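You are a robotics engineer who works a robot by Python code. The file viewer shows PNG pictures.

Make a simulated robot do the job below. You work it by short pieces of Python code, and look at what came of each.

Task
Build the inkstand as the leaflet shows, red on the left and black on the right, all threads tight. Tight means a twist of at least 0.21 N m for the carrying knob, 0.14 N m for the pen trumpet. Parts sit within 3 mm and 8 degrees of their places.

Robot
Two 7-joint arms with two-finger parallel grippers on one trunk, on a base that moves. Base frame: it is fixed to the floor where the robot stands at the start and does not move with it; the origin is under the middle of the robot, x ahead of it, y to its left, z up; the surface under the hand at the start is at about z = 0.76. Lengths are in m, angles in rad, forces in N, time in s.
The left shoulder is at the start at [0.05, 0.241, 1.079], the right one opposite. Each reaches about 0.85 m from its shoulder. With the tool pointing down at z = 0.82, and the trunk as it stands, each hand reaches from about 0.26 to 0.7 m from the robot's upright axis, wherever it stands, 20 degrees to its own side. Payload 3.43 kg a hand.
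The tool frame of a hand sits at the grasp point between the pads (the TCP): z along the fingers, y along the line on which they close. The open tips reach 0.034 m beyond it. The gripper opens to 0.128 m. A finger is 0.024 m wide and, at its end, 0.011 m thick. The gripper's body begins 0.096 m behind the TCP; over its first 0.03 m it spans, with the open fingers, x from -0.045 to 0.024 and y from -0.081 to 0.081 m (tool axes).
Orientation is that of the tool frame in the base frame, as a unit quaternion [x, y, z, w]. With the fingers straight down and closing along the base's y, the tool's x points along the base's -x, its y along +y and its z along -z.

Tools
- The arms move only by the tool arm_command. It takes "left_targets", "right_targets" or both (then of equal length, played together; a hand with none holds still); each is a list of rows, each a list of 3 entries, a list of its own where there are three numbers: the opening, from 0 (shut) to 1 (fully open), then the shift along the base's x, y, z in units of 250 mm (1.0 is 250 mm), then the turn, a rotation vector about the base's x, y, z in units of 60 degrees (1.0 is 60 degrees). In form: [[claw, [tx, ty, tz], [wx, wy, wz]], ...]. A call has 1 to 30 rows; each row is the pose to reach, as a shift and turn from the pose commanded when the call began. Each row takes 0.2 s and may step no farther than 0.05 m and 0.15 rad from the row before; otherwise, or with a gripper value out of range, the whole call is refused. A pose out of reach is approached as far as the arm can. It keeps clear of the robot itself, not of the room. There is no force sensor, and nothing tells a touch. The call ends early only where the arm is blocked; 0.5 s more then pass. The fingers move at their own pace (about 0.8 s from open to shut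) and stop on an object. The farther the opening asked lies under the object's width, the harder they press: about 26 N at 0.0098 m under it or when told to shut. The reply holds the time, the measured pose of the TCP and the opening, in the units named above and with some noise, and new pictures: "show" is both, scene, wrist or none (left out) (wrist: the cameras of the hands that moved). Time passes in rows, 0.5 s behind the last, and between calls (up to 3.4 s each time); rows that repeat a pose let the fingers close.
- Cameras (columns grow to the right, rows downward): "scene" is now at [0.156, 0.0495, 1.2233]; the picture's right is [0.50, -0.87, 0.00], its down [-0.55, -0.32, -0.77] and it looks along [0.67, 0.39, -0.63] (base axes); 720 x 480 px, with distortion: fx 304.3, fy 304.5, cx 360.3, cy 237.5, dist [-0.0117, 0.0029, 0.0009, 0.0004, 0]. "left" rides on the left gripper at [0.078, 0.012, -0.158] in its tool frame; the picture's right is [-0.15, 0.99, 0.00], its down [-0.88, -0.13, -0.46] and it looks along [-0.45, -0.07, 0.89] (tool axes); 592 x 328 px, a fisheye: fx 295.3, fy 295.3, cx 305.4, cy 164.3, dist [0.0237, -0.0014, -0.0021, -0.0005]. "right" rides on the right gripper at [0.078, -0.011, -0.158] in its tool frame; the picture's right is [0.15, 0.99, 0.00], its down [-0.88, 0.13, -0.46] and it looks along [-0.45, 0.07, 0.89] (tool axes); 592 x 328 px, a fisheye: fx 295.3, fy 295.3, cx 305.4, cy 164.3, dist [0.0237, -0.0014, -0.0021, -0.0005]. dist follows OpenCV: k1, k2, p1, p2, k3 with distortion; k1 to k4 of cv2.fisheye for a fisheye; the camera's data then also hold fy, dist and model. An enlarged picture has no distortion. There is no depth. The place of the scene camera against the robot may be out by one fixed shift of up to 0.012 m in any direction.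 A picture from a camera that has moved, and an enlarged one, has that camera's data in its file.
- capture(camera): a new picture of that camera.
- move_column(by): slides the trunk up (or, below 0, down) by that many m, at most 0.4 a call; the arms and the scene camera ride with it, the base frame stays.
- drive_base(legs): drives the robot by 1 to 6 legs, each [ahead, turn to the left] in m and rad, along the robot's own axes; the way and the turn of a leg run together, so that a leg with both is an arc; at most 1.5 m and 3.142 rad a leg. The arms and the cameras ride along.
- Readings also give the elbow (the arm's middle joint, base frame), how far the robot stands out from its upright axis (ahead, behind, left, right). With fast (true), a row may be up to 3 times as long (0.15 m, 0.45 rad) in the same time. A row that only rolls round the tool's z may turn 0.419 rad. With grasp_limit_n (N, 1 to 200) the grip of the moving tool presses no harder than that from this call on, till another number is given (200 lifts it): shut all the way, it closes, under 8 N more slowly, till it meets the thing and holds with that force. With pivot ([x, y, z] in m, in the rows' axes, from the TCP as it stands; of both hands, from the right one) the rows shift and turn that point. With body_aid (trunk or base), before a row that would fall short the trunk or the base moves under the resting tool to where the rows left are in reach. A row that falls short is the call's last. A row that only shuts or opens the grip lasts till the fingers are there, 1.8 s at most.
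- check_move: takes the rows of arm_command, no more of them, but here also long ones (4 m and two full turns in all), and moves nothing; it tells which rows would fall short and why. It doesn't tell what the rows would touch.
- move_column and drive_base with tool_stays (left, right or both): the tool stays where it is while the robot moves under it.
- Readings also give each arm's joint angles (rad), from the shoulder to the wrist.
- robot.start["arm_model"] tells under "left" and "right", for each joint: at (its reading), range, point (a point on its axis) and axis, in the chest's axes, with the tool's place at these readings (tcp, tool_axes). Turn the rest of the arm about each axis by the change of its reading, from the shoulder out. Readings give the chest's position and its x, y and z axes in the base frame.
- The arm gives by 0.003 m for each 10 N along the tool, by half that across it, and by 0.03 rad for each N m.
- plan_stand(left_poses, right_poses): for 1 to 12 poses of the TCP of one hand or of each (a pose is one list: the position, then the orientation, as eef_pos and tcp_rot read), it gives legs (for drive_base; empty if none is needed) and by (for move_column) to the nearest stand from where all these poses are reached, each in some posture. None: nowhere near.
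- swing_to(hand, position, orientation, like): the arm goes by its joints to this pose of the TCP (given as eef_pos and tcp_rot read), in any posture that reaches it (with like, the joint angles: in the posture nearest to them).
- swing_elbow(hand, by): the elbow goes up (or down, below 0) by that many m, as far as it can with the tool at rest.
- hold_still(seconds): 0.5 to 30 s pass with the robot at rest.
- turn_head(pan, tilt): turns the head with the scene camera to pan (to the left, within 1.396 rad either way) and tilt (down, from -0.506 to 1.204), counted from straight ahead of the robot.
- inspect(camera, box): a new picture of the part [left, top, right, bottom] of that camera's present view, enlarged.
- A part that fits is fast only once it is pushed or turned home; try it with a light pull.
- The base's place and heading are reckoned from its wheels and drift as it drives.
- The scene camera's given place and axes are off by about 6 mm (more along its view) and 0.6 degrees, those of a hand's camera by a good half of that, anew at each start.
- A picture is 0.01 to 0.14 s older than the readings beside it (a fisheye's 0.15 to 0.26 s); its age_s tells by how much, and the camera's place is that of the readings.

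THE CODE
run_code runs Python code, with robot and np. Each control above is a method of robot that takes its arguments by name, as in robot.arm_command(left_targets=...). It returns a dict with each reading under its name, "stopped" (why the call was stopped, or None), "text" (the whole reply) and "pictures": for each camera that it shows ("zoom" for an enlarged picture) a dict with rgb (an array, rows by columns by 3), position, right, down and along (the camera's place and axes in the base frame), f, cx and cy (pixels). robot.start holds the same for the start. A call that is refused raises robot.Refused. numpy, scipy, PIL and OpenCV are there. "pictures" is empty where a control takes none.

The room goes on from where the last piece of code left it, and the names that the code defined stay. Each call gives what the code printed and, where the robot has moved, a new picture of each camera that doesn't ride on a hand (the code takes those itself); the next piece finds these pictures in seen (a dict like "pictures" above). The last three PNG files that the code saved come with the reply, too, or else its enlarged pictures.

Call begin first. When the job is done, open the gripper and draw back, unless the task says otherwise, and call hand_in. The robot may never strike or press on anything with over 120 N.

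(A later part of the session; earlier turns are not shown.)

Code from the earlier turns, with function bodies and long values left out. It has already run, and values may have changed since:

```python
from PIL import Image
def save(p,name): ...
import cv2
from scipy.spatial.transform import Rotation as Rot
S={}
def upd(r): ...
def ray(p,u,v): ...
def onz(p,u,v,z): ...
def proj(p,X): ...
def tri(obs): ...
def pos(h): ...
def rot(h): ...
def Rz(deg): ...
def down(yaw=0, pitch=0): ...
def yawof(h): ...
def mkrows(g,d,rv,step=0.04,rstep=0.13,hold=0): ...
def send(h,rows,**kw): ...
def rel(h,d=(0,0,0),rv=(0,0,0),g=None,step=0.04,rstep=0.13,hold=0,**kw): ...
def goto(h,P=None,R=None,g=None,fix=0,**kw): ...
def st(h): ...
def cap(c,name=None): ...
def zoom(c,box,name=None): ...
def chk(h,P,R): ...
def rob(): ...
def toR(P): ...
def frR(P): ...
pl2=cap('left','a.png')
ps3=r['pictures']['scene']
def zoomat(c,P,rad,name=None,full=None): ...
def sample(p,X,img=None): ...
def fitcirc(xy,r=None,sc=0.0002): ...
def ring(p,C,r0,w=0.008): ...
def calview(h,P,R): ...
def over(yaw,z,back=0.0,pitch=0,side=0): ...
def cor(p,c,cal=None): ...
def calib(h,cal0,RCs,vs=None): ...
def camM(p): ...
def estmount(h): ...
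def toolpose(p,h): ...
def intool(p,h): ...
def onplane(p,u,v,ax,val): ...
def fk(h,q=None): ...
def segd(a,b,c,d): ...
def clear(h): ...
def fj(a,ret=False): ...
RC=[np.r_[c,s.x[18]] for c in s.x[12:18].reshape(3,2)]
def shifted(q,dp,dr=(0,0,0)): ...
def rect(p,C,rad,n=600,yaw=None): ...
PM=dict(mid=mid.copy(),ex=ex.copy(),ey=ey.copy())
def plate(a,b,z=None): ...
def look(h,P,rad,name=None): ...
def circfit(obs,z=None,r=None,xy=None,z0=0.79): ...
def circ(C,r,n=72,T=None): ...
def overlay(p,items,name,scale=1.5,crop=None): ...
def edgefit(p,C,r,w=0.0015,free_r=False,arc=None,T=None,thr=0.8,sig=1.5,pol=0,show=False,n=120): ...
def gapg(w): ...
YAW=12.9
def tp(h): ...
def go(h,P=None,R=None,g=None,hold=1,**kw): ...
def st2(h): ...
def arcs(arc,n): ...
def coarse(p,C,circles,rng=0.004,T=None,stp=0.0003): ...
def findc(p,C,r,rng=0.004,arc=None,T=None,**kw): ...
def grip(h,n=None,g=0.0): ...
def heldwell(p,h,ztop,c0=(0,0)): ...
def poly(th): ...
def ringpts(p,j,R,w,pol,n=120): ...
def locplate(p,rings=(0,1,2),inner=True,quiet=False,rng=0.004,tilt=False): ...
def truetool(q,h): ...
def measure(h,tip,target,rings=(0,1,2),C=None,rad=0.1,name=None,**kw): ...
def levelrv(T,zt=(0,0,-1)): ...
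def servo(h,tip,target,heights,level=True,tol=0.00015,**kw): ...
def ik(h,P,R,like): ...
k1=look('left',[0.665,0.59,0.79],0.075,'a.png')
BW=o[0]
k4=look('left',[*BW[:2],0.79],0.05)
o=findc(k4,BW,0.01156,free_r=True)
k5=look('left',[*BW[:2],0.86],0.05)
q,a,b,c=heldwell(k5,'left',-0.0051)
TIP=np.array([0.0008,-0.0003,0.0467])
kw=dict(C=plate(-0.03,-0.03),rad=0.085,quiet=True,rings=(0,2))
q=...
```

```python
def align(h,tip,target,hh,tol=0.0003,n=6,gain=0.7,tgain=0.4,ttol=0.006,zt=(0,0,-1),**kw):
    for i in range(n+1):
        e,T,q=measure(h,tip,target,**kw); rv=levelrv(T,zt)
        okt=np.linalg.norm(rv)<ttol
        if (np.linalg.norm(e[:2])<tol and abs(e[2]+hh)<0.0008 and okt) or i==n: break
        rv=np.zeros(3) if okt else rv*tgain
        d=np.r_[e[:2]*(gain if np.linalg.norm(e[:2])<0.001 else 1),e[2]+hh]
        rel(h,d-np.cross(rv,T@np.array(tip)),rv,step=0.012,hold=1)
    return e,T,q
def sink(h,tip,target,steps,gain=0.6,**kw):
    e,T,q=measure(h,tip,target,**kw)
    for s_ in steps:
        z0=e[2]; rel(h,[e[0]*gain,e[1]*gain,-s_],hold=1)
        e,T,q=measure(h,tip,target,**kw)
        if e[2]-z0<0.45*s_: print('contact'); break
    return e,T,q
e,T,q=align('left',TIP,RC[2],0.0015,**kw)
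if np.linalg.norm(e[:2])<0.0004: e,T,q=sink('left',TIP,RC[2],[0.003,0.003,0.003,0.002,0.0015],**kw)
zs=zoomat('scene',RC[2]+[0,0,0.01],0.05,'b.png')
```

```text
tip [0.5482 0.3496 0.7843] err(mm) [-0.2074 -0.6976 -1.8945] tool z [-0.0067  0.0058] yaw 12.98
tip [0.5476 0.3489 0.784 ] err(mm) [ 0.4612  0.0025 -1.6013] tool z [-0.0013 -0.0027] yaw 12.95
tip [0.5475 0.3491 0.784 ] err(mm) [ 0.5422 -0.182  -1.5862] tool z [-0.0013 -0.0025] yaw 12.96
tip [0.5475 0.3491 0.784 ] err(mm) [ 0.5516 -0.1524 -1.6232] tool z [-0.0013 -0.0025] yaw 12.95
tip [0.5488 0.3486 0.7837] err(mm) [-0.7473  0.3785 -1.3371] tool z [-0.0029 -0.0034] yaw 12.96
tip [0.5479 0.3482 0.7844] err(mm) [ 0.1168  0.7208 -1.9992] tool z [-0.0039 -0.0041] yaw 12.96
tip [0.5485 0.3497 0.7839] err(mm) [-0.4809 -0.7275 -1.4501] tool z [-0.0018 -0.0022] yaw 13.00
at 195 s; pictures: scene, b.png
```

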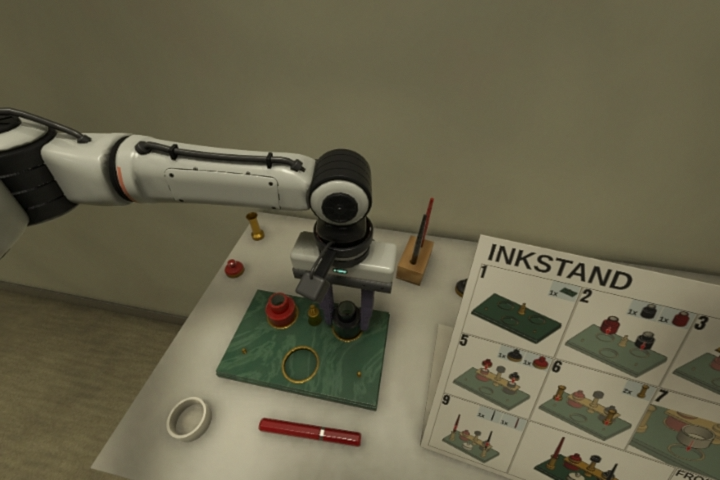

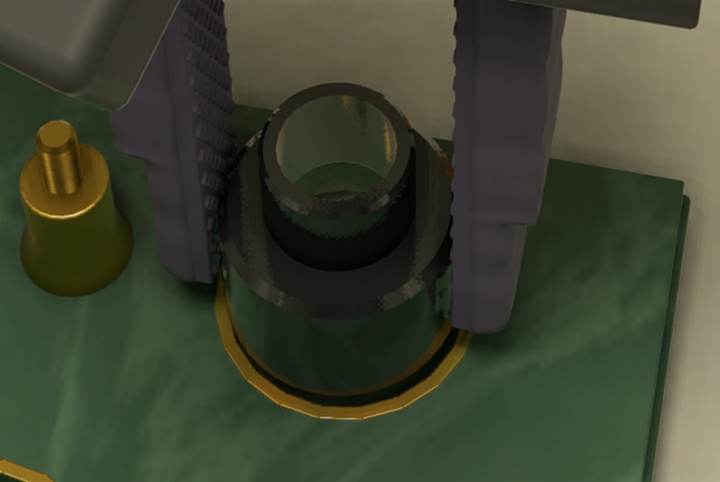

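```python
class Srv:
    def __init__(s,h,tip,target,meas=None,**kw):
        s.h=h; s.tip=np.array(tip,float); s.target=np.array(target,float); s.kw=kw; s.cum=np.zeros(3); s.hist=[]; s.crv=np.zeros(3); s.th=[]; s.meas=meas; s.zt=np.array([0,0,-1.])
    def m(s,record=True):
        s.e,s.T,s.q=measure(s.h,s.tip,s.target,**s.kw) if s.meas is None else s.meas()
        if record: s.hist.append(s.cum+s.e); s.th.append(s.crv+levelrv(s.T,s.zt))
        return s.e
    def ideal(s,n=4): return np.mean(s.hist[-n:],0)-s.cum
    def move(s,d,rv=(0,0,0),**k):
        d=np.array(d,float); rv=np.array(rv,float); s.cum+=d; s.crv+=rv
        k.setdefault('step',0.012); k.setdefault('hold',1)
        return rel(s.h,d-np.cross(rv,s.T@s.tip),rv,**k)
    def to(s,hh,level=True,n=4):
        if not s.hist: s.m()
        d=s.ideal(n)+[0,0,hh]; rv=np.mean(s.th[-6:],0)-s.crv if level else np.zeros(3)
        if np.linalg.norm(rv)<0.002: rv=np.zeros(3)
        s.move(d,rv); return s.m()
    def sink(s,steps,stop=True):
        for a in steps:
            z0=s.e[2]; d=s.ideal(); s.move([d[0],d[1],-a]); s.m(record=False)
            if stop and s.e[2]-z0<0.4*a: print('contact'); return True
        return False
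sv=Srv('left',TIP,RC[2],**kw); sv.m(False); sv.hist=[np.array([0,-0.0005,sv.e[2]])]*2; sv.th=[np.zeros(3)]
sv.sink([0.003,0.003,0.003,0.002,0.0015])
zs=zoomat('scene',RC[2]+[0,0,0.01],0.05,'b.png')
```

```text
tip [0.5485 0.3496 0.784 ] err(mm) [-0.4604 -0.6632 -1.5475] tool z [-0.0018 -0.0022] yaw 13.00
tip [0.5478 0.3493 0.7809] err(mm) [ 0.1889 -0.337   1.4727] tool z [-0.0026 -0.0021] yaw 12.99
tip [0.5481 0.3494 0.7779] err(mm) [-0.0999 -0.4332  4.5125] tool z [ 0.0013 -0.0012] yaw 12.98
tip [0.5482 0.3493 0.7759] err(mm) [-0.1994 -0.321   6.5174] tool z [ 0.0003 -0.0022] yaw 13.03
tip [0.5482 0.3491 0.7742] err(mm) [-0.1904 -0.1628  8.2167] tool z [ 0.0019 -0.0022] yaw 12.98
tip [0.5482 0.349  0.7735] err(mm) [-0.1683 -0.0874  8.8829] tool z [ 0.0017 -0.0011] yaw 12.99
at 201 s; pictures: scene, b.png
```

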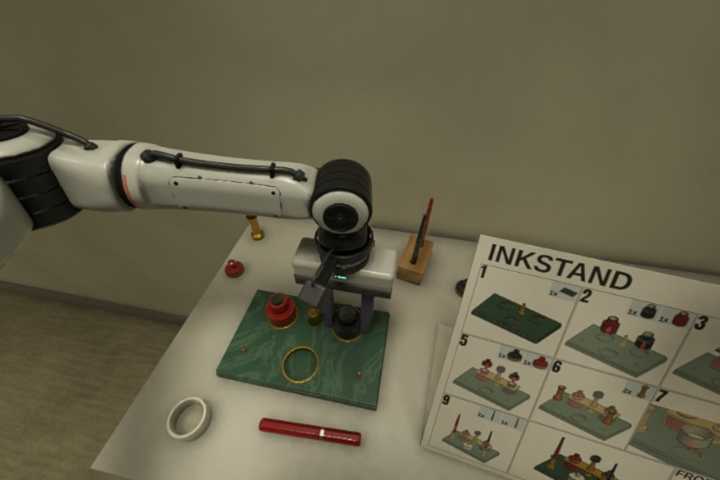

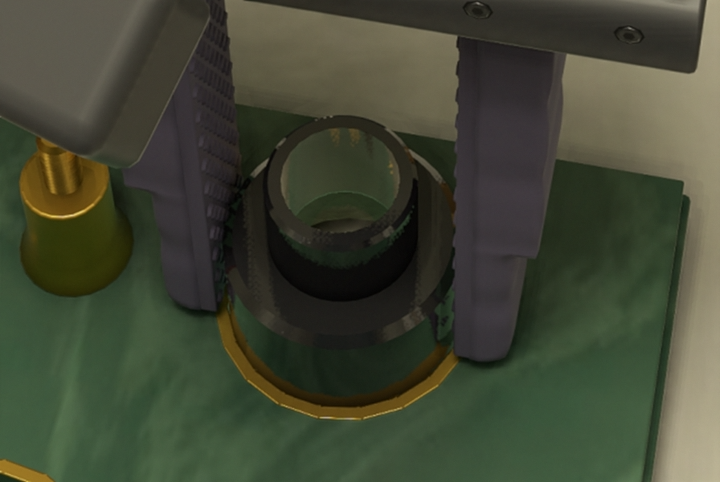

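```python
rel('left',[0,0,0.0005])
rel('left',g=gapg(0.056),hold=2)
rel('left',[0,0,0.08],step=0.02)
go('left',plate(-0.01,0,0.93),down(YAW),g=1.0)
v1=locplate(look('left',plate(-0.03,0),0.1))
go('left',plate(-0.04,0,0.93),down(YAW,20))
v2=locplate(look('left',plate(-0.02,0),0.1))
for j in (1,2):
    for v in (v1,v2):
        o=findc(v,[*RC[j][:2],0.8265],0.01155,free_r=True); print(j,o,(o[0]-RC[j])*1000)
overlay(v2,[circ([*RC[j][:2],0.8265],0.01155) for j in (1,2)],'a.png');
```

```text
locplate shift [-0.1964  0.1277  0.9832] yaw -0.01 pts [(0, 69), (0, 77), (1, 68), (1, 55), (2, 71), (2, 65)] mad 0.102
locplate shift [-0.6102  0.047  -0.394 ] yaw -0.13 pts [(0, 120), (0, 120), (1, 72), (1, 14), (2, 72), (2, 53)] mad 0.05
1 (array([0.522 , 0.4616, 0.8265]), 0.01149, '117/120') [-0.1597  0.0882 44.0937]
1 (array([0.5227, 0.4618, 0.8265]), 0.01148, '116/120') [ 0.464   0.2542 44.0937]
2 (array([0.5479, 0.3485, 0.8265]), 0.01149, '119/120') [-0.102  -0.4552 44.0937]
2 (array([0.5486, 0.3487, 0.8265]), 0.0115, '109/120') [ 0.607  -0.273  44.0937]
at 208 s; pictures: scene, a.png
```

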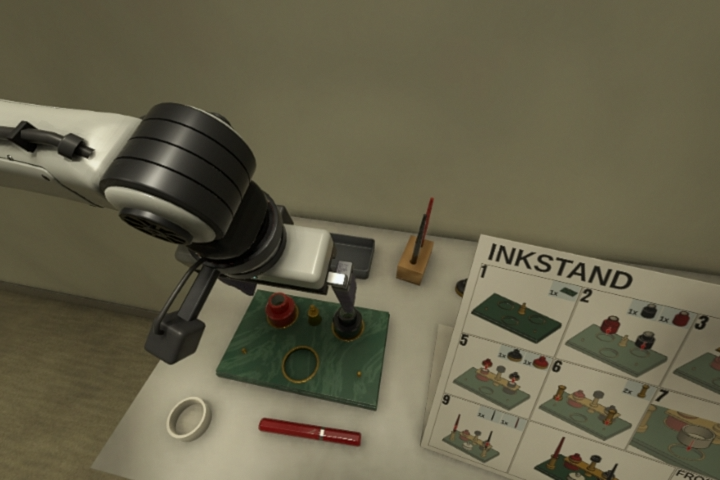

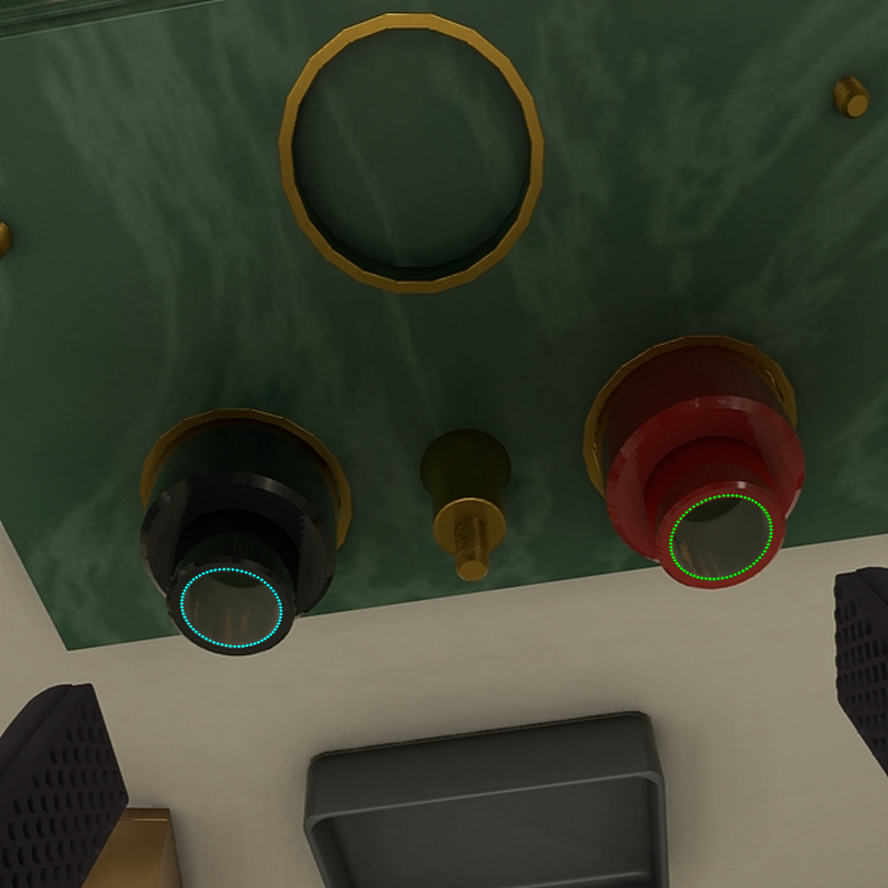

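```python
pc=cor(pl2,'left')
for uv,z in(((1171/2,228/2),0.758),((731/2,295/2),0.758),((895/2,10/2),0.0),((893/2,200/2),0.0),((916/2,10/2),0.08),((912/2,200/2),0.08)):
    P=onz(pc,*uv,z); print(P,P@PM['ex'])
Image.fromarray(cv2.resize(pl2['rgb'][0:170,400:592],None,fx=4,fy=4,interpolation=cv2.INTER_CUBIC)).save('a.png')
go('left',frR([0.36,0.46,0.98]),down(YAW,0)); st2('left')
r=upd(robot.move_column(by=0.09)); st2('right'); print(S['chest position'])
```

```text
[0.7435 0.6907 0.758 ] 0.8791610739844264
[0.2412 0.5755 0.758 ] 0.36379098705687335
[0.7356 0.7212 0.    ] 0.878294063918202
[0.8637 0.2772 0.    ] 0.9038554015609638
[0.7364 0.7413 0.08  ] 0.8835502336433748
[0.8602 0.3243 0.08  ] 0.9109808413921542
left t 210.5 cam-tcp [0.4229 0.7081 0.9795] read [0.4232 0.7076 0.9791] fk [0.4224 0.7073 0.9783] yaw 12.39 z [0.004  0.0029] gap 0.1277 q [1.822, 1.511, -1.487, 1.869, 1.682, -1.883, 0.374]
right t 212.2 cam-tcp [ 0.525  -0.028   1.2099] read [ 0.5238 -0.0297  1.2093] fk [ 0.5237 -0.0293  1.2087] yaw 20.06 z [-0.0024 -0.0042] gap 0.1277 q [2.295, 1.105, -1.511, 2.053, 2.238, -2.014, 0.981]
[0.1723, 0.1773, 1.201]
at 212 s; pictures: scene, a.png
```

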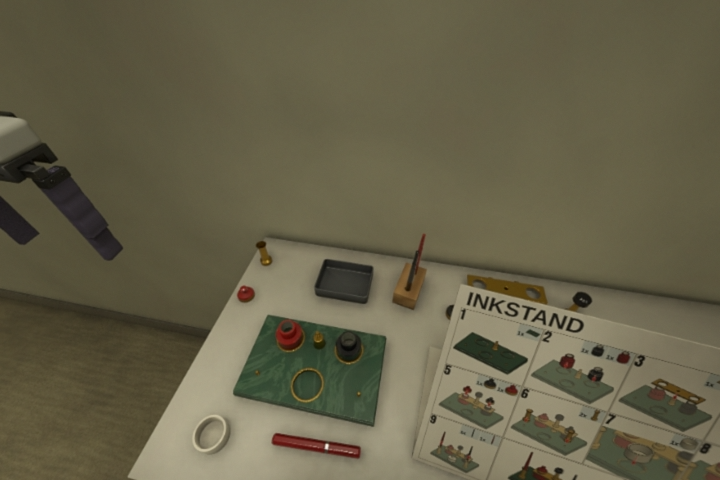

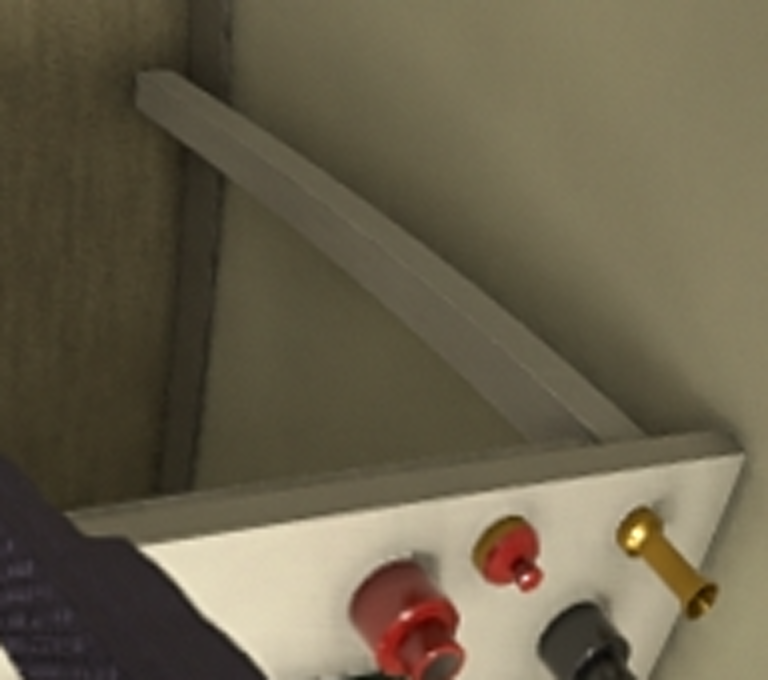

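```python
for uv,z in(((447,1),0.0),((443.5,60),0.0),((440,121),0.0)):
    P=onz(pc,*uv,z); print(P,P@PM['ex'])
go('right',frR([0.42,-0.25,1.13]),down(60)); 
go('right',[0.745,0.02,1.10],down(103)); st2('right'); print(clear('right'))
y1=look('right',[0.79,0.06,0.77],0.16,'a.png')
pf=cor(cap('right','b.png'),'right')
```

```text
[0.7293 0.7373 0.    ] 0.8757595815794388
[0.7828 0.4766 0.    ] 0.8695754492615608
[0.8687 0.1549 0.    ] 0.8813355772343867
right t 215.8 cam-tcp [0.7428 0.0192 1.1012] read [0.7419 0.0191 1.0999] fk [0.7424 0.0211 1.1002] yaw 103.11 z [-0.0041  0.0025] gap 0.1277 q [1.841, 0.759, -1.566, 1.393, 1.738, -1.794, -0.927]
{'upper': np.float64(0.262), 'fore': np.float64(0.262), 'hand': np.float64(0.161), 'elbow': [0.541, -0.19, 1.267]}
at 216 s; pictures: scene, a.png, b.png
```

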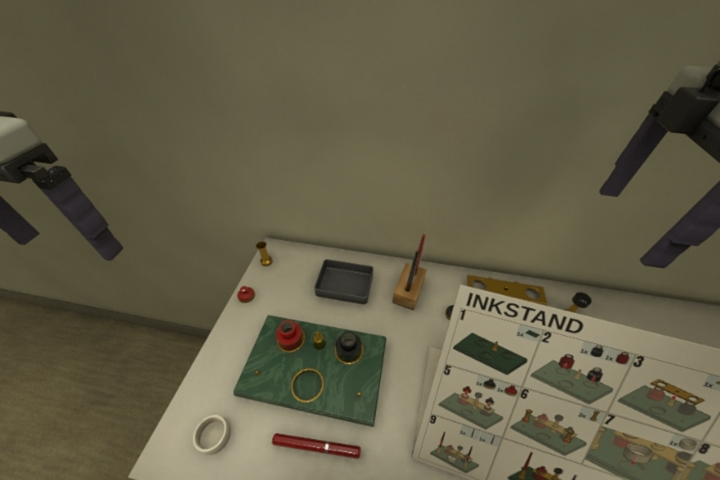

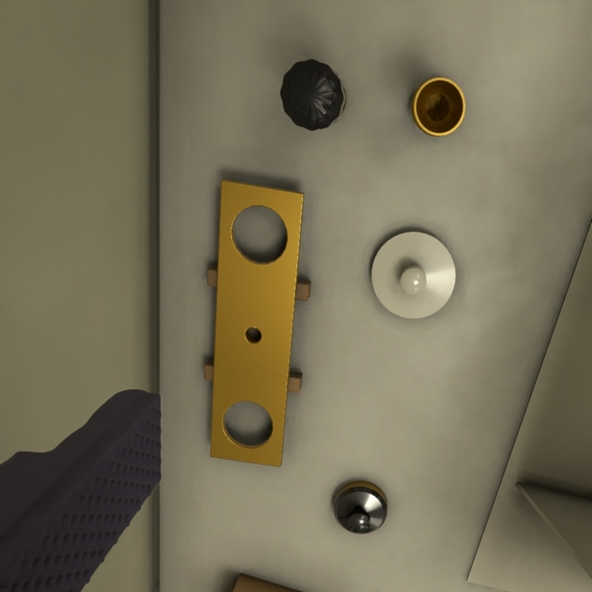

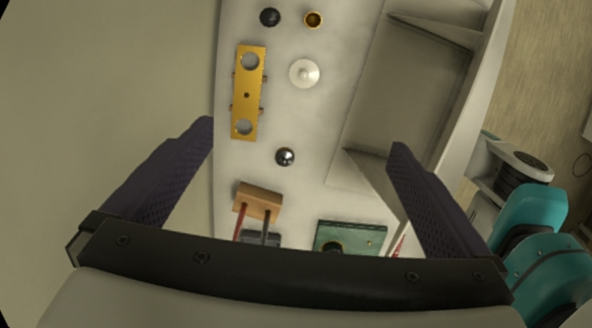

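```python
go('right',[0.775,-0.12,1.08],down(103)); st2('right'); print(clear('right'))
y2=look('right',[0.79,0.04,0.77],0.16,'a.png')
pf2=cor(cap('right','b.png'),'right')
ex=PM['ex'];ey=PM['ey']
for uv in((160,10),(160,300),(159,585)): P=onz(y1,*uv,0.758); print('edge',P,P@ex)
```

```text
right t 217.6 cam-tcp [ 0.7743 -0.1188  1.0796] read [ 0.7741 -0.1173  1.0798] fk [ 0.7738 -0.1184  1.0808] yaw 103.24 z [-0.0036  0.0007] gap 0.1277 q [1.815, 0.963, -1.587, 1.244, 1.648, -1.791, -1.29]
{'upper': np.float64(0.263), 'fore': np.float64(0.253), 'hand': np.float64(0.165), 'elbow': [0.509, -0.243, 1.25]}
edge [ 0.9169 -0.0555  0.758 ] 0.8812735756888735
edge [0.8828 0.0935 0.758 ] 0.8813848089798701
edge [0.8371 0.2969 0.758 ] 0.8822661979228632
at 218 s; pictures: scene, a.png, b.png
```

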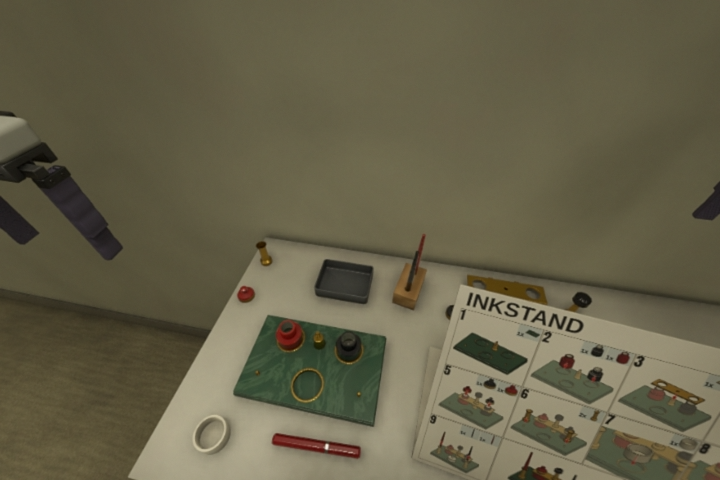

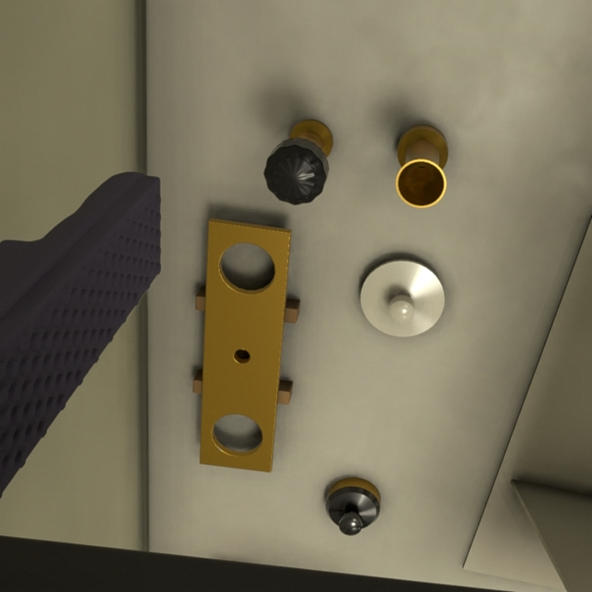

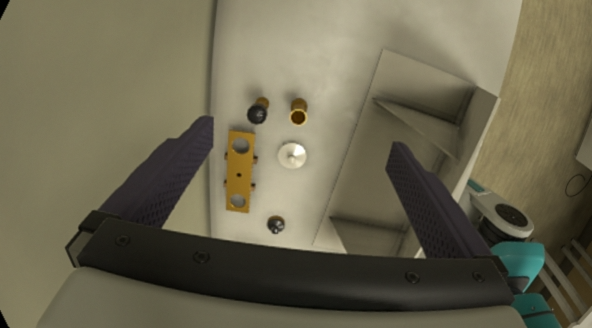

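```python
pts=dict(knobtop=((311,94),(296,173)),trtop=((439.5,106.5),(421,183)),wlidknob=((413,281),(401,310)),wlidrim=((413.5,275),(402.5,298)),yokehole=((253.5,335.5),(242,356.5)),
 h1=((259.5,234.5),(247,268)),h2=((247.5,424.5),(237.5,435)),
 y1=((222,182),(209,221)),y2=((304,194),(291,232)),y3=((211,457),(200,463)),y4=((282,466),(272,471)),blid=((360,521),(350,524)),foot=((467,580),(463,568)),rib=((517,484),(511,480)),bar1=((310,284),(299,308)),bar2=((302,377),(293,389)))
FAR={}
for k,(a,b) in pts.items():
    X,er=tri([(y1,*a),(y2,*b)]); FAR[k]=X; print(k,X,er,'ex %.4f ey %.4f'%(X@ex,X@ey))
print('edge2',[onz(y2,*uv,0.758)@ex for uv in((146,10),(148,540))])
ps=seen['scene']
print('leaflet top left',tri([(ps,460,284),(ps3,461,283),(cor(k1,'left'),0,0)][:1]+[(pf,487,0)]) if 0 else onz(ps,460,284,1.02), onz(ps,715,335,1.02), onz(pf2,500,97,1.02))
print(ik('right',np.array([*FAR['yokehole'][:2],0.80]),down(103),np.array(S['right_joint angles'])))
print(ik('right',np.array([*FAR['knobtop'][:2],0.85]),down(103),np.array(S['right_joint angles'])))
```

```text
knobtop [ 0.8212 -0.0489  0.8234] [0.0012, 0.0012] ex 0.7895 ey -0.2313
trtop [ 0.762  -0.0663  0.8223] [0.0007, 0.0007] ex 0.7278 ey -0.2350
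wlidknob [0.7417 0.0217 0.7829] [0.0009, 0.0009] ex 0.7277 ey -0.1447
wlidrim [0.7417 0.0207 0.7687] [0.001, 0.001] ex 0.7276 ey -0.1457
yokehole [0.8193 0.0864 0.7813] [0.0012, 0.0012] ex 0.8179 ey -0.0990
h1 [0.8322 0.0298 0.7809] [0.001, 0.001] ex 0.8177 ey -0.1571
h2 [0.807  0.1423 0.7812] [0.0015, 0.0015] ex 0.8184 ey -0.0417
y1 [0.8597 0.0111 0.7785] [0.0009, 0.0009] ex 0.8404 ey -0.1814
y2 [0.8153 0.0004 0.7791] [0.0009, 0.0009] ex 0.7947 ey -0.1819
y3 [0.8233 0.1732 0.7795] [0.0013, 0.0013] ex 0.8412 ey -0.0153
y4 [0.7786 0.1629 0.7789] [0.0013, 0.0013] ex 0.7953 ey -0.0153
blid [0.719  0.1779 0.7882] [0.0008, 0.0008] ex 0.7406 ey 0.0126
foot [0.6269 0.2078 0.7625] [0.0015, 0.0015] ex 0.6575 ey 0.0623
rib [0.6244 0.1262 0.7591] [0.001, 0.001] ex 0.6368 ey -0.0166
bar1 [0.7972 0.0469 0.7738] [0.0012, 0.0012] ex 0.7875 ey -0.1325
bar2 [0.7842 0.1034 0.7716] [0.0016, 0.0016] ex 0.7875 ey -0.0746
edge2 [np.float64(0.8798246319855241), np.float64(0.8791553878316976)]
leaflet top left [0.5822 0.2065 1.02  ] [ 0.6287 -0.0674  1.02  ] [ 0.629  -0.2143  1.02  ]
(array([ 1.311,  0.321, -1.66 ,  0.697,  1.541, -1.273, -1.187]), array([ 0.573, -0.061,  1.125]), np.float64(0.0))
(array([ 1.393,  0.682, -1.655,  0.95 ,  1.572, -1.331, -1.305]), array([ 0.555, -0.169,  1.157]), np.float64(0.0))
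at 218 s; pictures: none, as the robot has not moved
```

```python
go('right',frR([0.45,-0.10,1.10]),down(13),g=gapg(0.062),hold=3); o,T=st2('right')
pw=intool(cor(cap('right'),'right'),'right')
it=[np.array([[x,y,z] for x in np.linspace(-0.045,0.024,12)]) for y in(-0.081,0.081,-0.07,0.07) for z in(-0.096,)]
overlay(pw,it,'a.png',2)
zs=zoomat('scene',o+[0,0,0.13],0.16)
items=[]
for y in (0.081,0.07):
    L=[[x,s_*y,z] for s_ in(1,-1) for x in(0.024,) for z in np.linspace(-0.096,-0.17,16)]
    items.append(o+np.array(L)@T.T)
overlay(zs,items,'b.png',1.5);
```

```text
right t 221.3 cam-tcp [0.6334 0.1795 1.0972] read [0.6339 0.1797 1.0974] fk [0.633  0.1794 1.0989] yaw 12.58 z [-0.0031  0.0019] gap 0.0618 q [1.927, 0.476, -1.625, 1.639, 1.897, -1.658, 1.168]
at 221 s; pictures: scene, a.png, b.png
```

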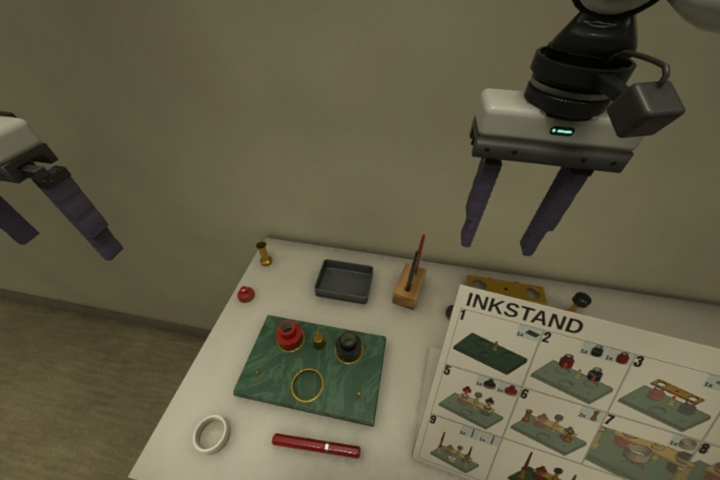

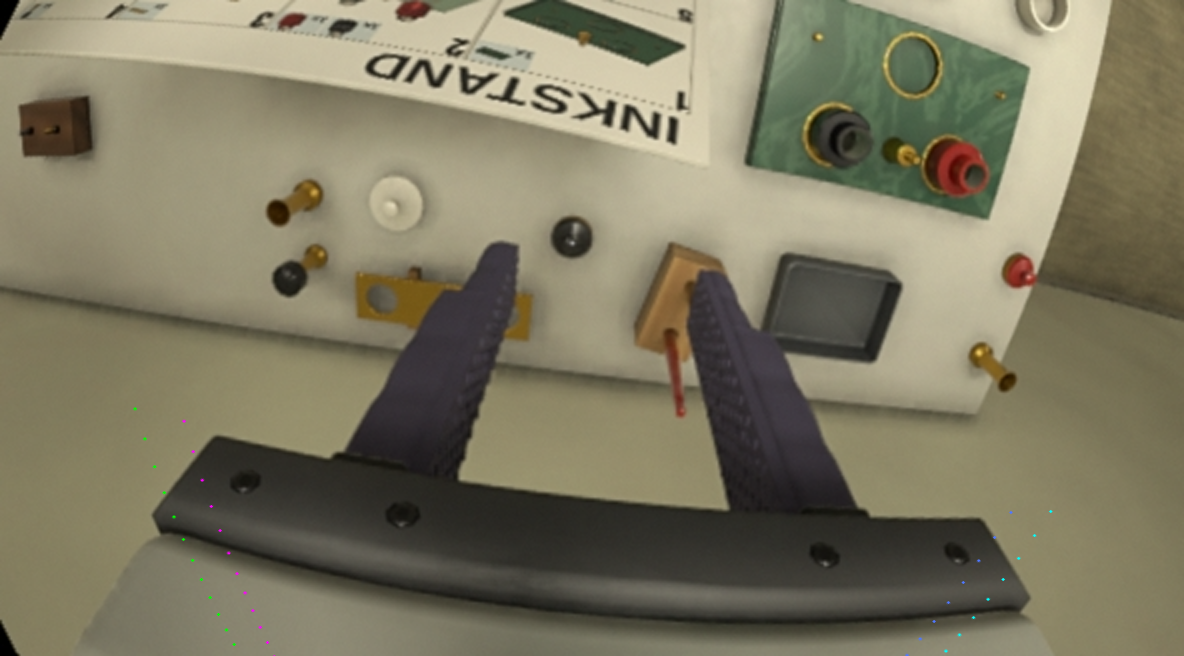

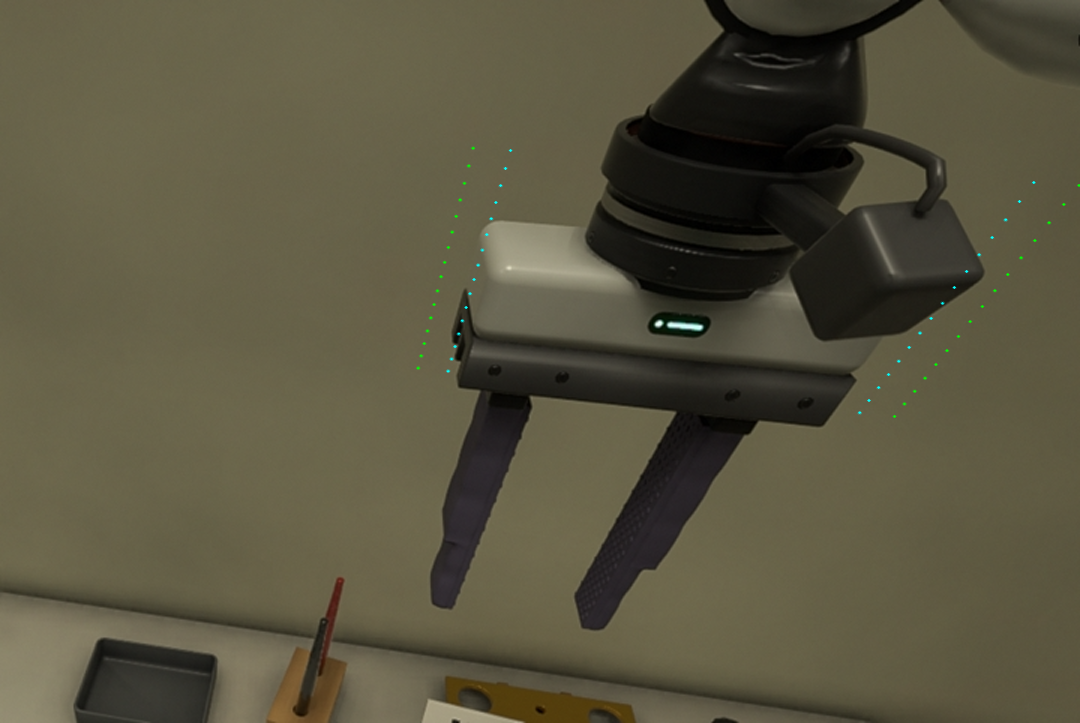

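```python
def leanR(yaw,deg,dirv=None):
    dirv=PM['ex'] if dirv is None else np.array(dirv,float)
    return Rot.from_rotvec(np.cross([0,0,-1.],dirv)*np.radians(deg))*down(yaw)
RY=leanR(102.7,6); TY=RY.as_matrix(); print(TY[:,2])
YC=np.array([0.8193,0.0864,0.7785])
go('right',[0.76,0.07,1.09],down(103),g=gapg(0.062)); print(clear('right'))
go('right',YC-TY[:,2]*0.22,RY); st2('right'); print(clear('right'))
r=upd(robot.swing_elbow(hand='right',by=0.08)); st2('right'); print(clear('right'))
```

```text
[ 0.1019  0.0234 -0.9945]
{'upper': np.float64(0.252), 'fore': np.float64(0.252), 'hand': np.float64(0.176), 'elbow': [0.56, -0.149, 1.264]}
right t 225.6 cam-tcp [0.7987 0.0824 0.9975] read [0.7984 0.0813 0.9967] fk [0.7997 0.0804 0.9965] yaw 102.44 z [0.0972 0.0193] gap 0.0618 q [1.667, 0.588, -1.627, 1.244, 1.585, -1.515, -0.911]
{'upper': np.float64(0.21), 'fore': np.float64(0.205), 'hand': np.float64(0.201), 'elbow': [0.569, -0.142, 1.223]}
right t 227.0 cam-tcp [0.7989 0.0822 0.9977] read [0.7987 0.081  0.9969] fk [0.7981 0.0807 0.997 ] yaw 102.41 z [0.098  0.0204] gap 0.0618 q [1.99, 0.482, -2.232, 1.248, 2.026, -1.208, -0.983]
{'upper': np.float64(0.289), 'fore': np.float64(0.255), 'hand': np.float64(0.2), 'elbow': [0.557, -0.118, 1.305]}
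at 227 s; pictures: scene
```

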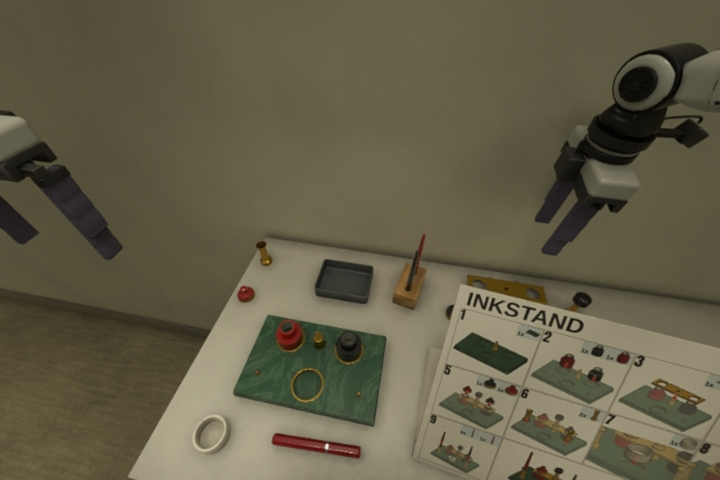

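```python
LT=(np.array([0.582,0.2065,1.02]),np.array([0.629,-0.214,1.02]))
go('right',YC-TY[:,2]*0.14,RY,step=0.025); st2('right'); print(clear('right'))
y3=look('right',YC,0.095,'a.png')
go('right',YC-TY[:,2]*0.07,RY,step=0.025); st2('right'); print(clear('right'))
y4=look('right',YC,0.095,'b.png')
for v in (y3,y4):
    for k,r_ in (('h1',0.0162),('yokehole',0.0046),('h2',0.0162)):
        print(k,findc(v,[*FAR[k][:2],0.780],r_,free_r=True))
```

```text
right t 228.4 cam-tcp [0.8025 0.0819 0.9177] read [0.8026 0.0814 0.9171] fk [0.8033 0.0813 0.918 ] yaw 102.88 z [0.1044 0.0242] gap 0.0618 q [1.794, 0.496, -2.162, 1.223, 1.876, -1.112, -0.951]
{'upper': np.float64(0.239), 'fore': np.float64(0.195), 'hand': np.float64(0.194), 'elbow': [0.572, -0.117, 1.255]}
right t 230.2 cam-tcp [0.8107 0.0829 0.8494] read [0.8109 0.0826 0.8482] fk [0.8119 0.0819 0.8486] yaw 102.97 z [0.1054 0.0239] gap 0.0618 q [1.63, 0.445, -2.147, 1.094, 1.829, -1.026, -0.986]
{'upper': np.float64(0.193), 'fore': np.float64(0.148), 'hand': np.float64(0.195), 'elbow': [0.58, -0.101, 1.21]}
h1 (array([0.8313, 0.0317, 0.78  ]), 0.01599, '115/120')
yokehole (array([0.8189, 0.0881, 0.78  ]), 0.00494, '116/120')
h2 (array([0.8064, 0.1443, 0.78  ]), 0.01598, '108/120')
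h1 (array([0.8312, 0.0313, 0.78  ]), 0.01593, '96/120')
yokehole (array([0.8187, 0.0877, 0.78  ]), 0.00489, '113/120')
h2 (array([0.8061, 0.144 , 0.78  ]), 0.01591, '94/120')
at 231 s; pictures: scene, a.png, b.png
```

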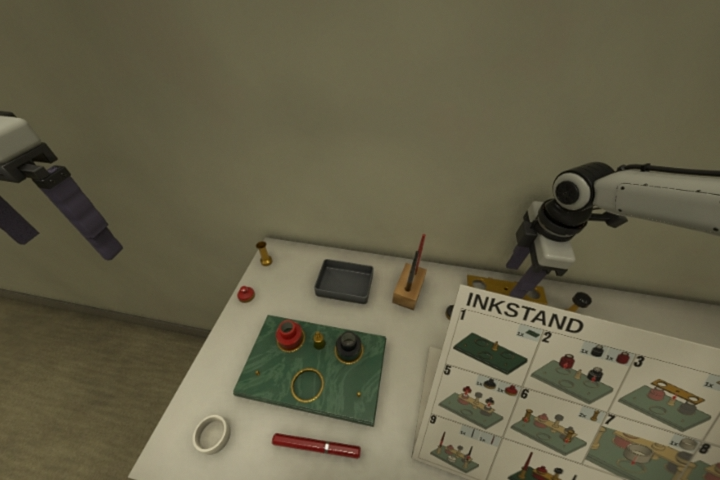

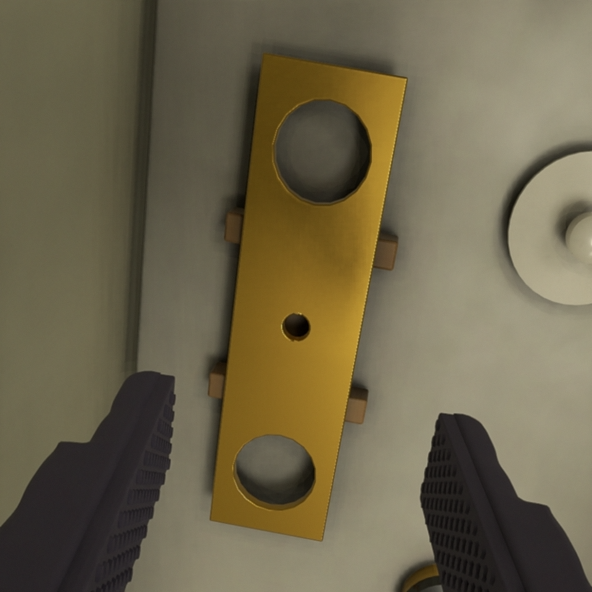

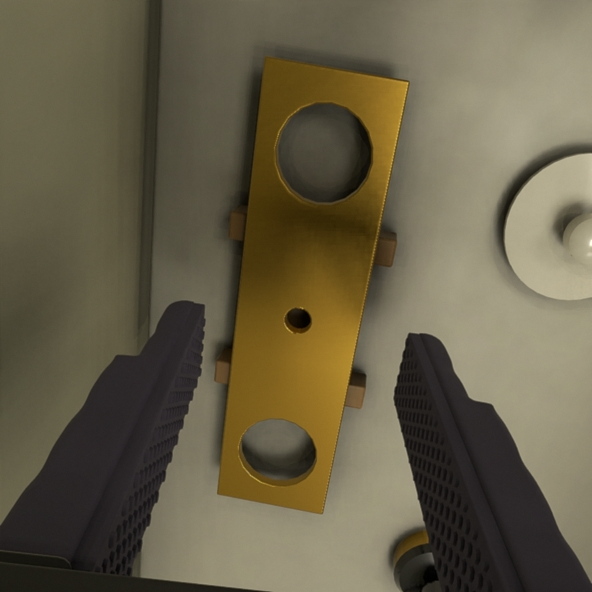

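```python
for a,b in zip([(263,54),(407,76),(210,520),(324,541)],[(266,57),(409,81),(218,494),(323,513)]):
    print(onz(y3,*a,0.7805),onz(y4,*b,0.7805))
o,T=toolpose(y4,'right'); YC=np.array([0.8187,0.0877,0.7787])
rel('right',YC-TY[:,2]*0.042-o,step=0.012,hold=1); st2('right'); print(clear('right'))
y5=look('right',YC,0.095)
hs=[findc(y5,[*FAR[k][:2],0.780],r_,free_r=True) for k,r_ in (('h1',0.016),('yokehole',0.0049),('h2',0.016))]; print(hs)
o,T=toolpose(y5,'right'); print(T.T@(hs[1][0]-o))
rel('right',np.r_[hs[1][0][:2],0.7787]-TY[:,2]*0.0255-o,step=0.008,hold=1); st2('right'); print(clear('right'))
y6=look('right',YC,0.095,'a.png')
hs=[findc(y6,[*FAR[k][:2],0.780],r_,free_r=True) for k,r_ in (('h1',0.016),('yokehole',0.0049),('h2',0.016))]; print(hs)
o,T=toolpose(y6,'right'); print([T.T@(h_[0]-o) for h_ in hs])
```

```text
[0.8589 0.0118 0.7805] [0.8585 0.0113 0.7805]
[0.8151 0.0013 0.7805] [0.8148 0.0014 0.7805]
[0.8229 0.1739 0.7805] [0.8223 0.1734 0.7805]
[0.778  0.1638 0.7805] [0.7784 0.163  0.7805]
right t 231.7 cam-tcp [0.8155 0.0875 0.8182] read [0.8158 0.0871 0.8198] fk [0.8164 0.0871 0.8195] yaw 102.97 z [0.1059 0.0224] gap 0.0618 q [1.55, 0.4, -2.128, 0.997, 1.822, -1.002, -1.019]
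{'upper': np.float64(0.17), 'fore': np.float64(0.128), 'hand': np.float64(0.197), 'elbow': [0.581, -0.087, 1.187]}
[(array([0.8312, 0.0305, 0.78  ]), 0.01583, '105/120'), (array([0.8189, 0.0864, 0.78  ]), 0.00484, '111/120'), (array([0.8065, 0.1421, 0.78  ]), 0.01568, '93/120')]
[0.0015 0.0013 0.0383]
right t 233.2 cam-tcp [0.8182 0.0877 0.8057] read [0.8187 0.0868 0.8048] fk [0.8187 0.0873 0.8059] yaw 102.92 z [0.1041 0.0229] gap 0.0618 q [1.524, 0.38, -2.143, 0.956, 1.84, -0.977, -1.04]
{'upper': np.float64(0.162), 'fore': np.float64(0.119), 'hand': np.float64(0.198), 'elbow': [0.582, -0.081, 1.179]}
[(array([0.8323, 0.0318, 0.78  ]), 0.01615, '89/120'), (array([0.8197, 0.0877, 0.78  ]), 0.00484, '106/120'), (array([0.8072, 0.1437, 0.78  ]), 0.01577, '93/120')]
[array([0.0575, 0.0014, 0.0258]), array([0.0001, 0.0012, 0.0257]), array([-0.0572,  0.0008,  0.0257])]
at 234 s; pictures: scene, a.png
```

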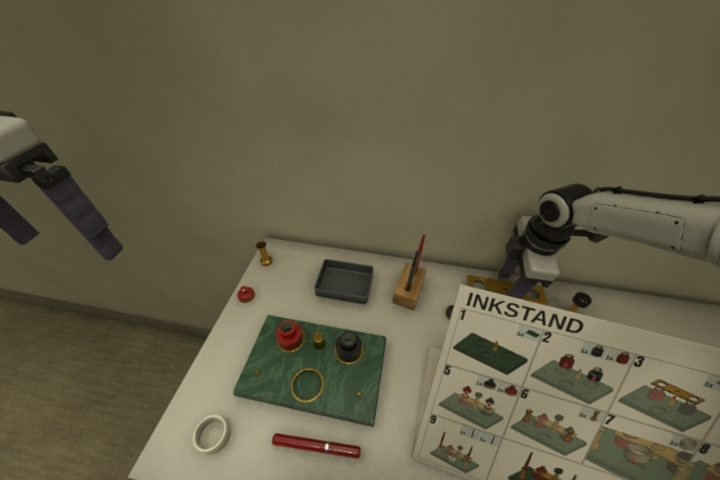

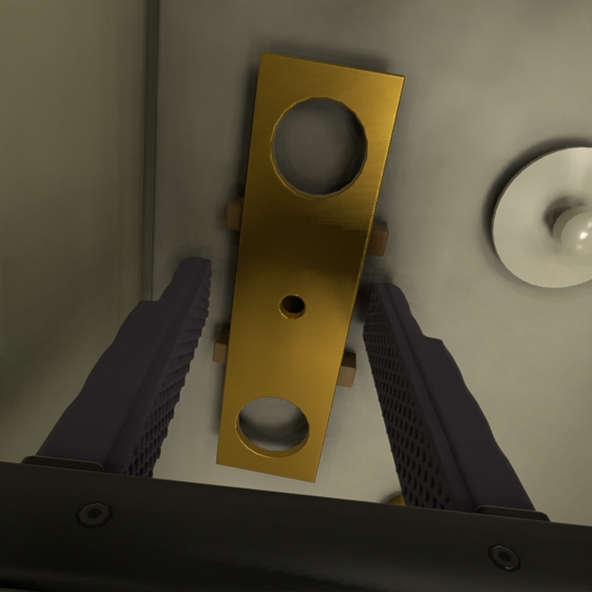

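```python
rel('right',TY[:,1]*0.001+TY[:,2]*0.0025,hold=1)
grip('right',22)
y7=look('right',YC,0.095,'a.png')
rel('right',-TY[:,2]*0.025,step=0.008,hold=1); st2('right')
y8=look('right',YC+[0,0,0.025],0.095,'b.png')
```

```text
gap 0.0459
right t 237.6 cam-tcp [0.8139 0.0863 0.8272] read [0.8148 0.0852 0.8266] fk [0.815  0.0852 0.8274] yaw 102.69 z [0.1038 0.0217] gap 0.0459 q [1.574, 0.415, -2.135, 1.031, 1.82, -1.007, -1.002]
at 238 s; pictures: scene, a.png, b.png
```

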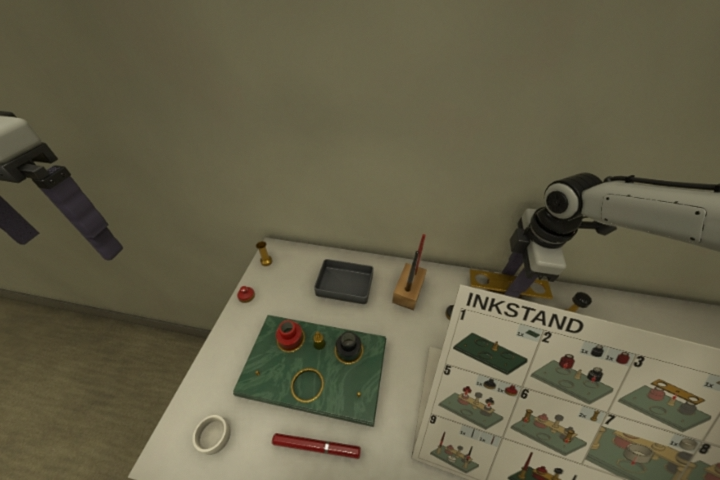

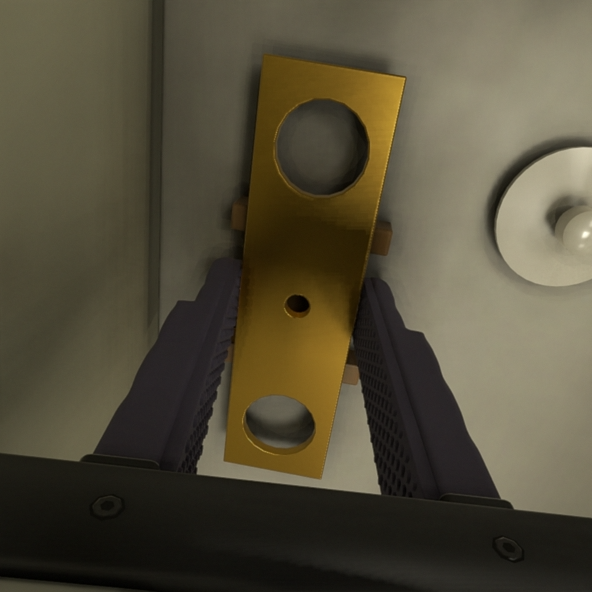

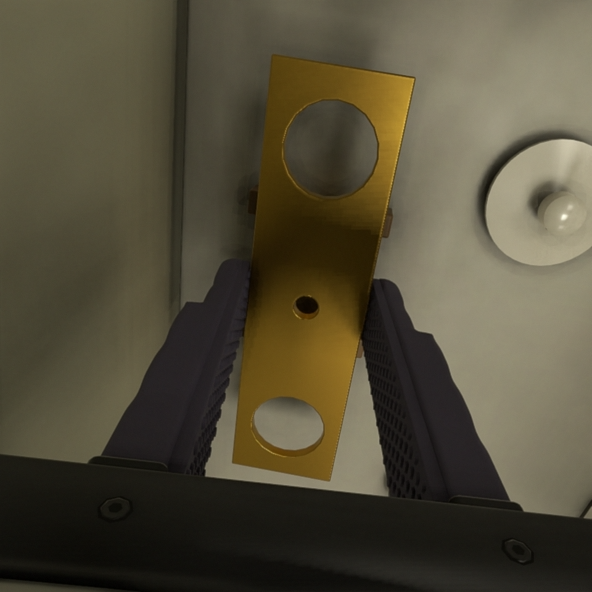

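```python
rel('right',-TY[:,2]*0.12,step=0.02)
go('right',[0.75,0.11,1.10],RY,step=0.025); print(clear('right'))
go('right',plate(0.0,-0.01,1.10),RY,step=0.03); st2('right'); print(clear('right'))
go('right',plate(0.0,0,0.84)-TY[:,2]*0.06,RY,step=0.025); st2('right'); print(clear('right'))
y9=look('right',plate(-0.02,0,0.83),0.1,'a.png')
```

```text
{'upper': np.float64(0.322), 'fore': np.float64(0.321), 'hand': np.float64(0.177), 'elbow': [0.538, -0.129, 1.343]}
right t 244.6 cam-tcp [0.5399 0.3937 1.0988] read [0.5397 0.3932 1.0985] fk [0.5388 0.3927 1.0991] yaw 102.61 z [0.0947 0.025 ] gap 0.0463 q [2.182, -0.218, -1.852, 1.264, 2.178, -1.384, -0.218]
{'upper': np.float64(0.343), 'fore': np.float64(0.342), 'hand': np.float64(0.207), 'elbow': [0.496, 0.089, 1.37]}
right t 246.6 cam-tcp [0.525  0.406  0.8999] read [0.5263 0.4047 0.8993] fk [0.5253 0.4036 0.8995] yaw 102.70 z [0.1016 0.026 ] gap 0.0458 q [1.747, -0.295, -1.984, 1.325, 1.754, -1.166, -0.002]
{'upper': np.float64(0.233), 'fore': np.float64(0.189), 'hand': np.float64(0.206), 'elbow': [0.53, 0.119, 1.245]}
at 247 s; pictures: scene, a.png
```

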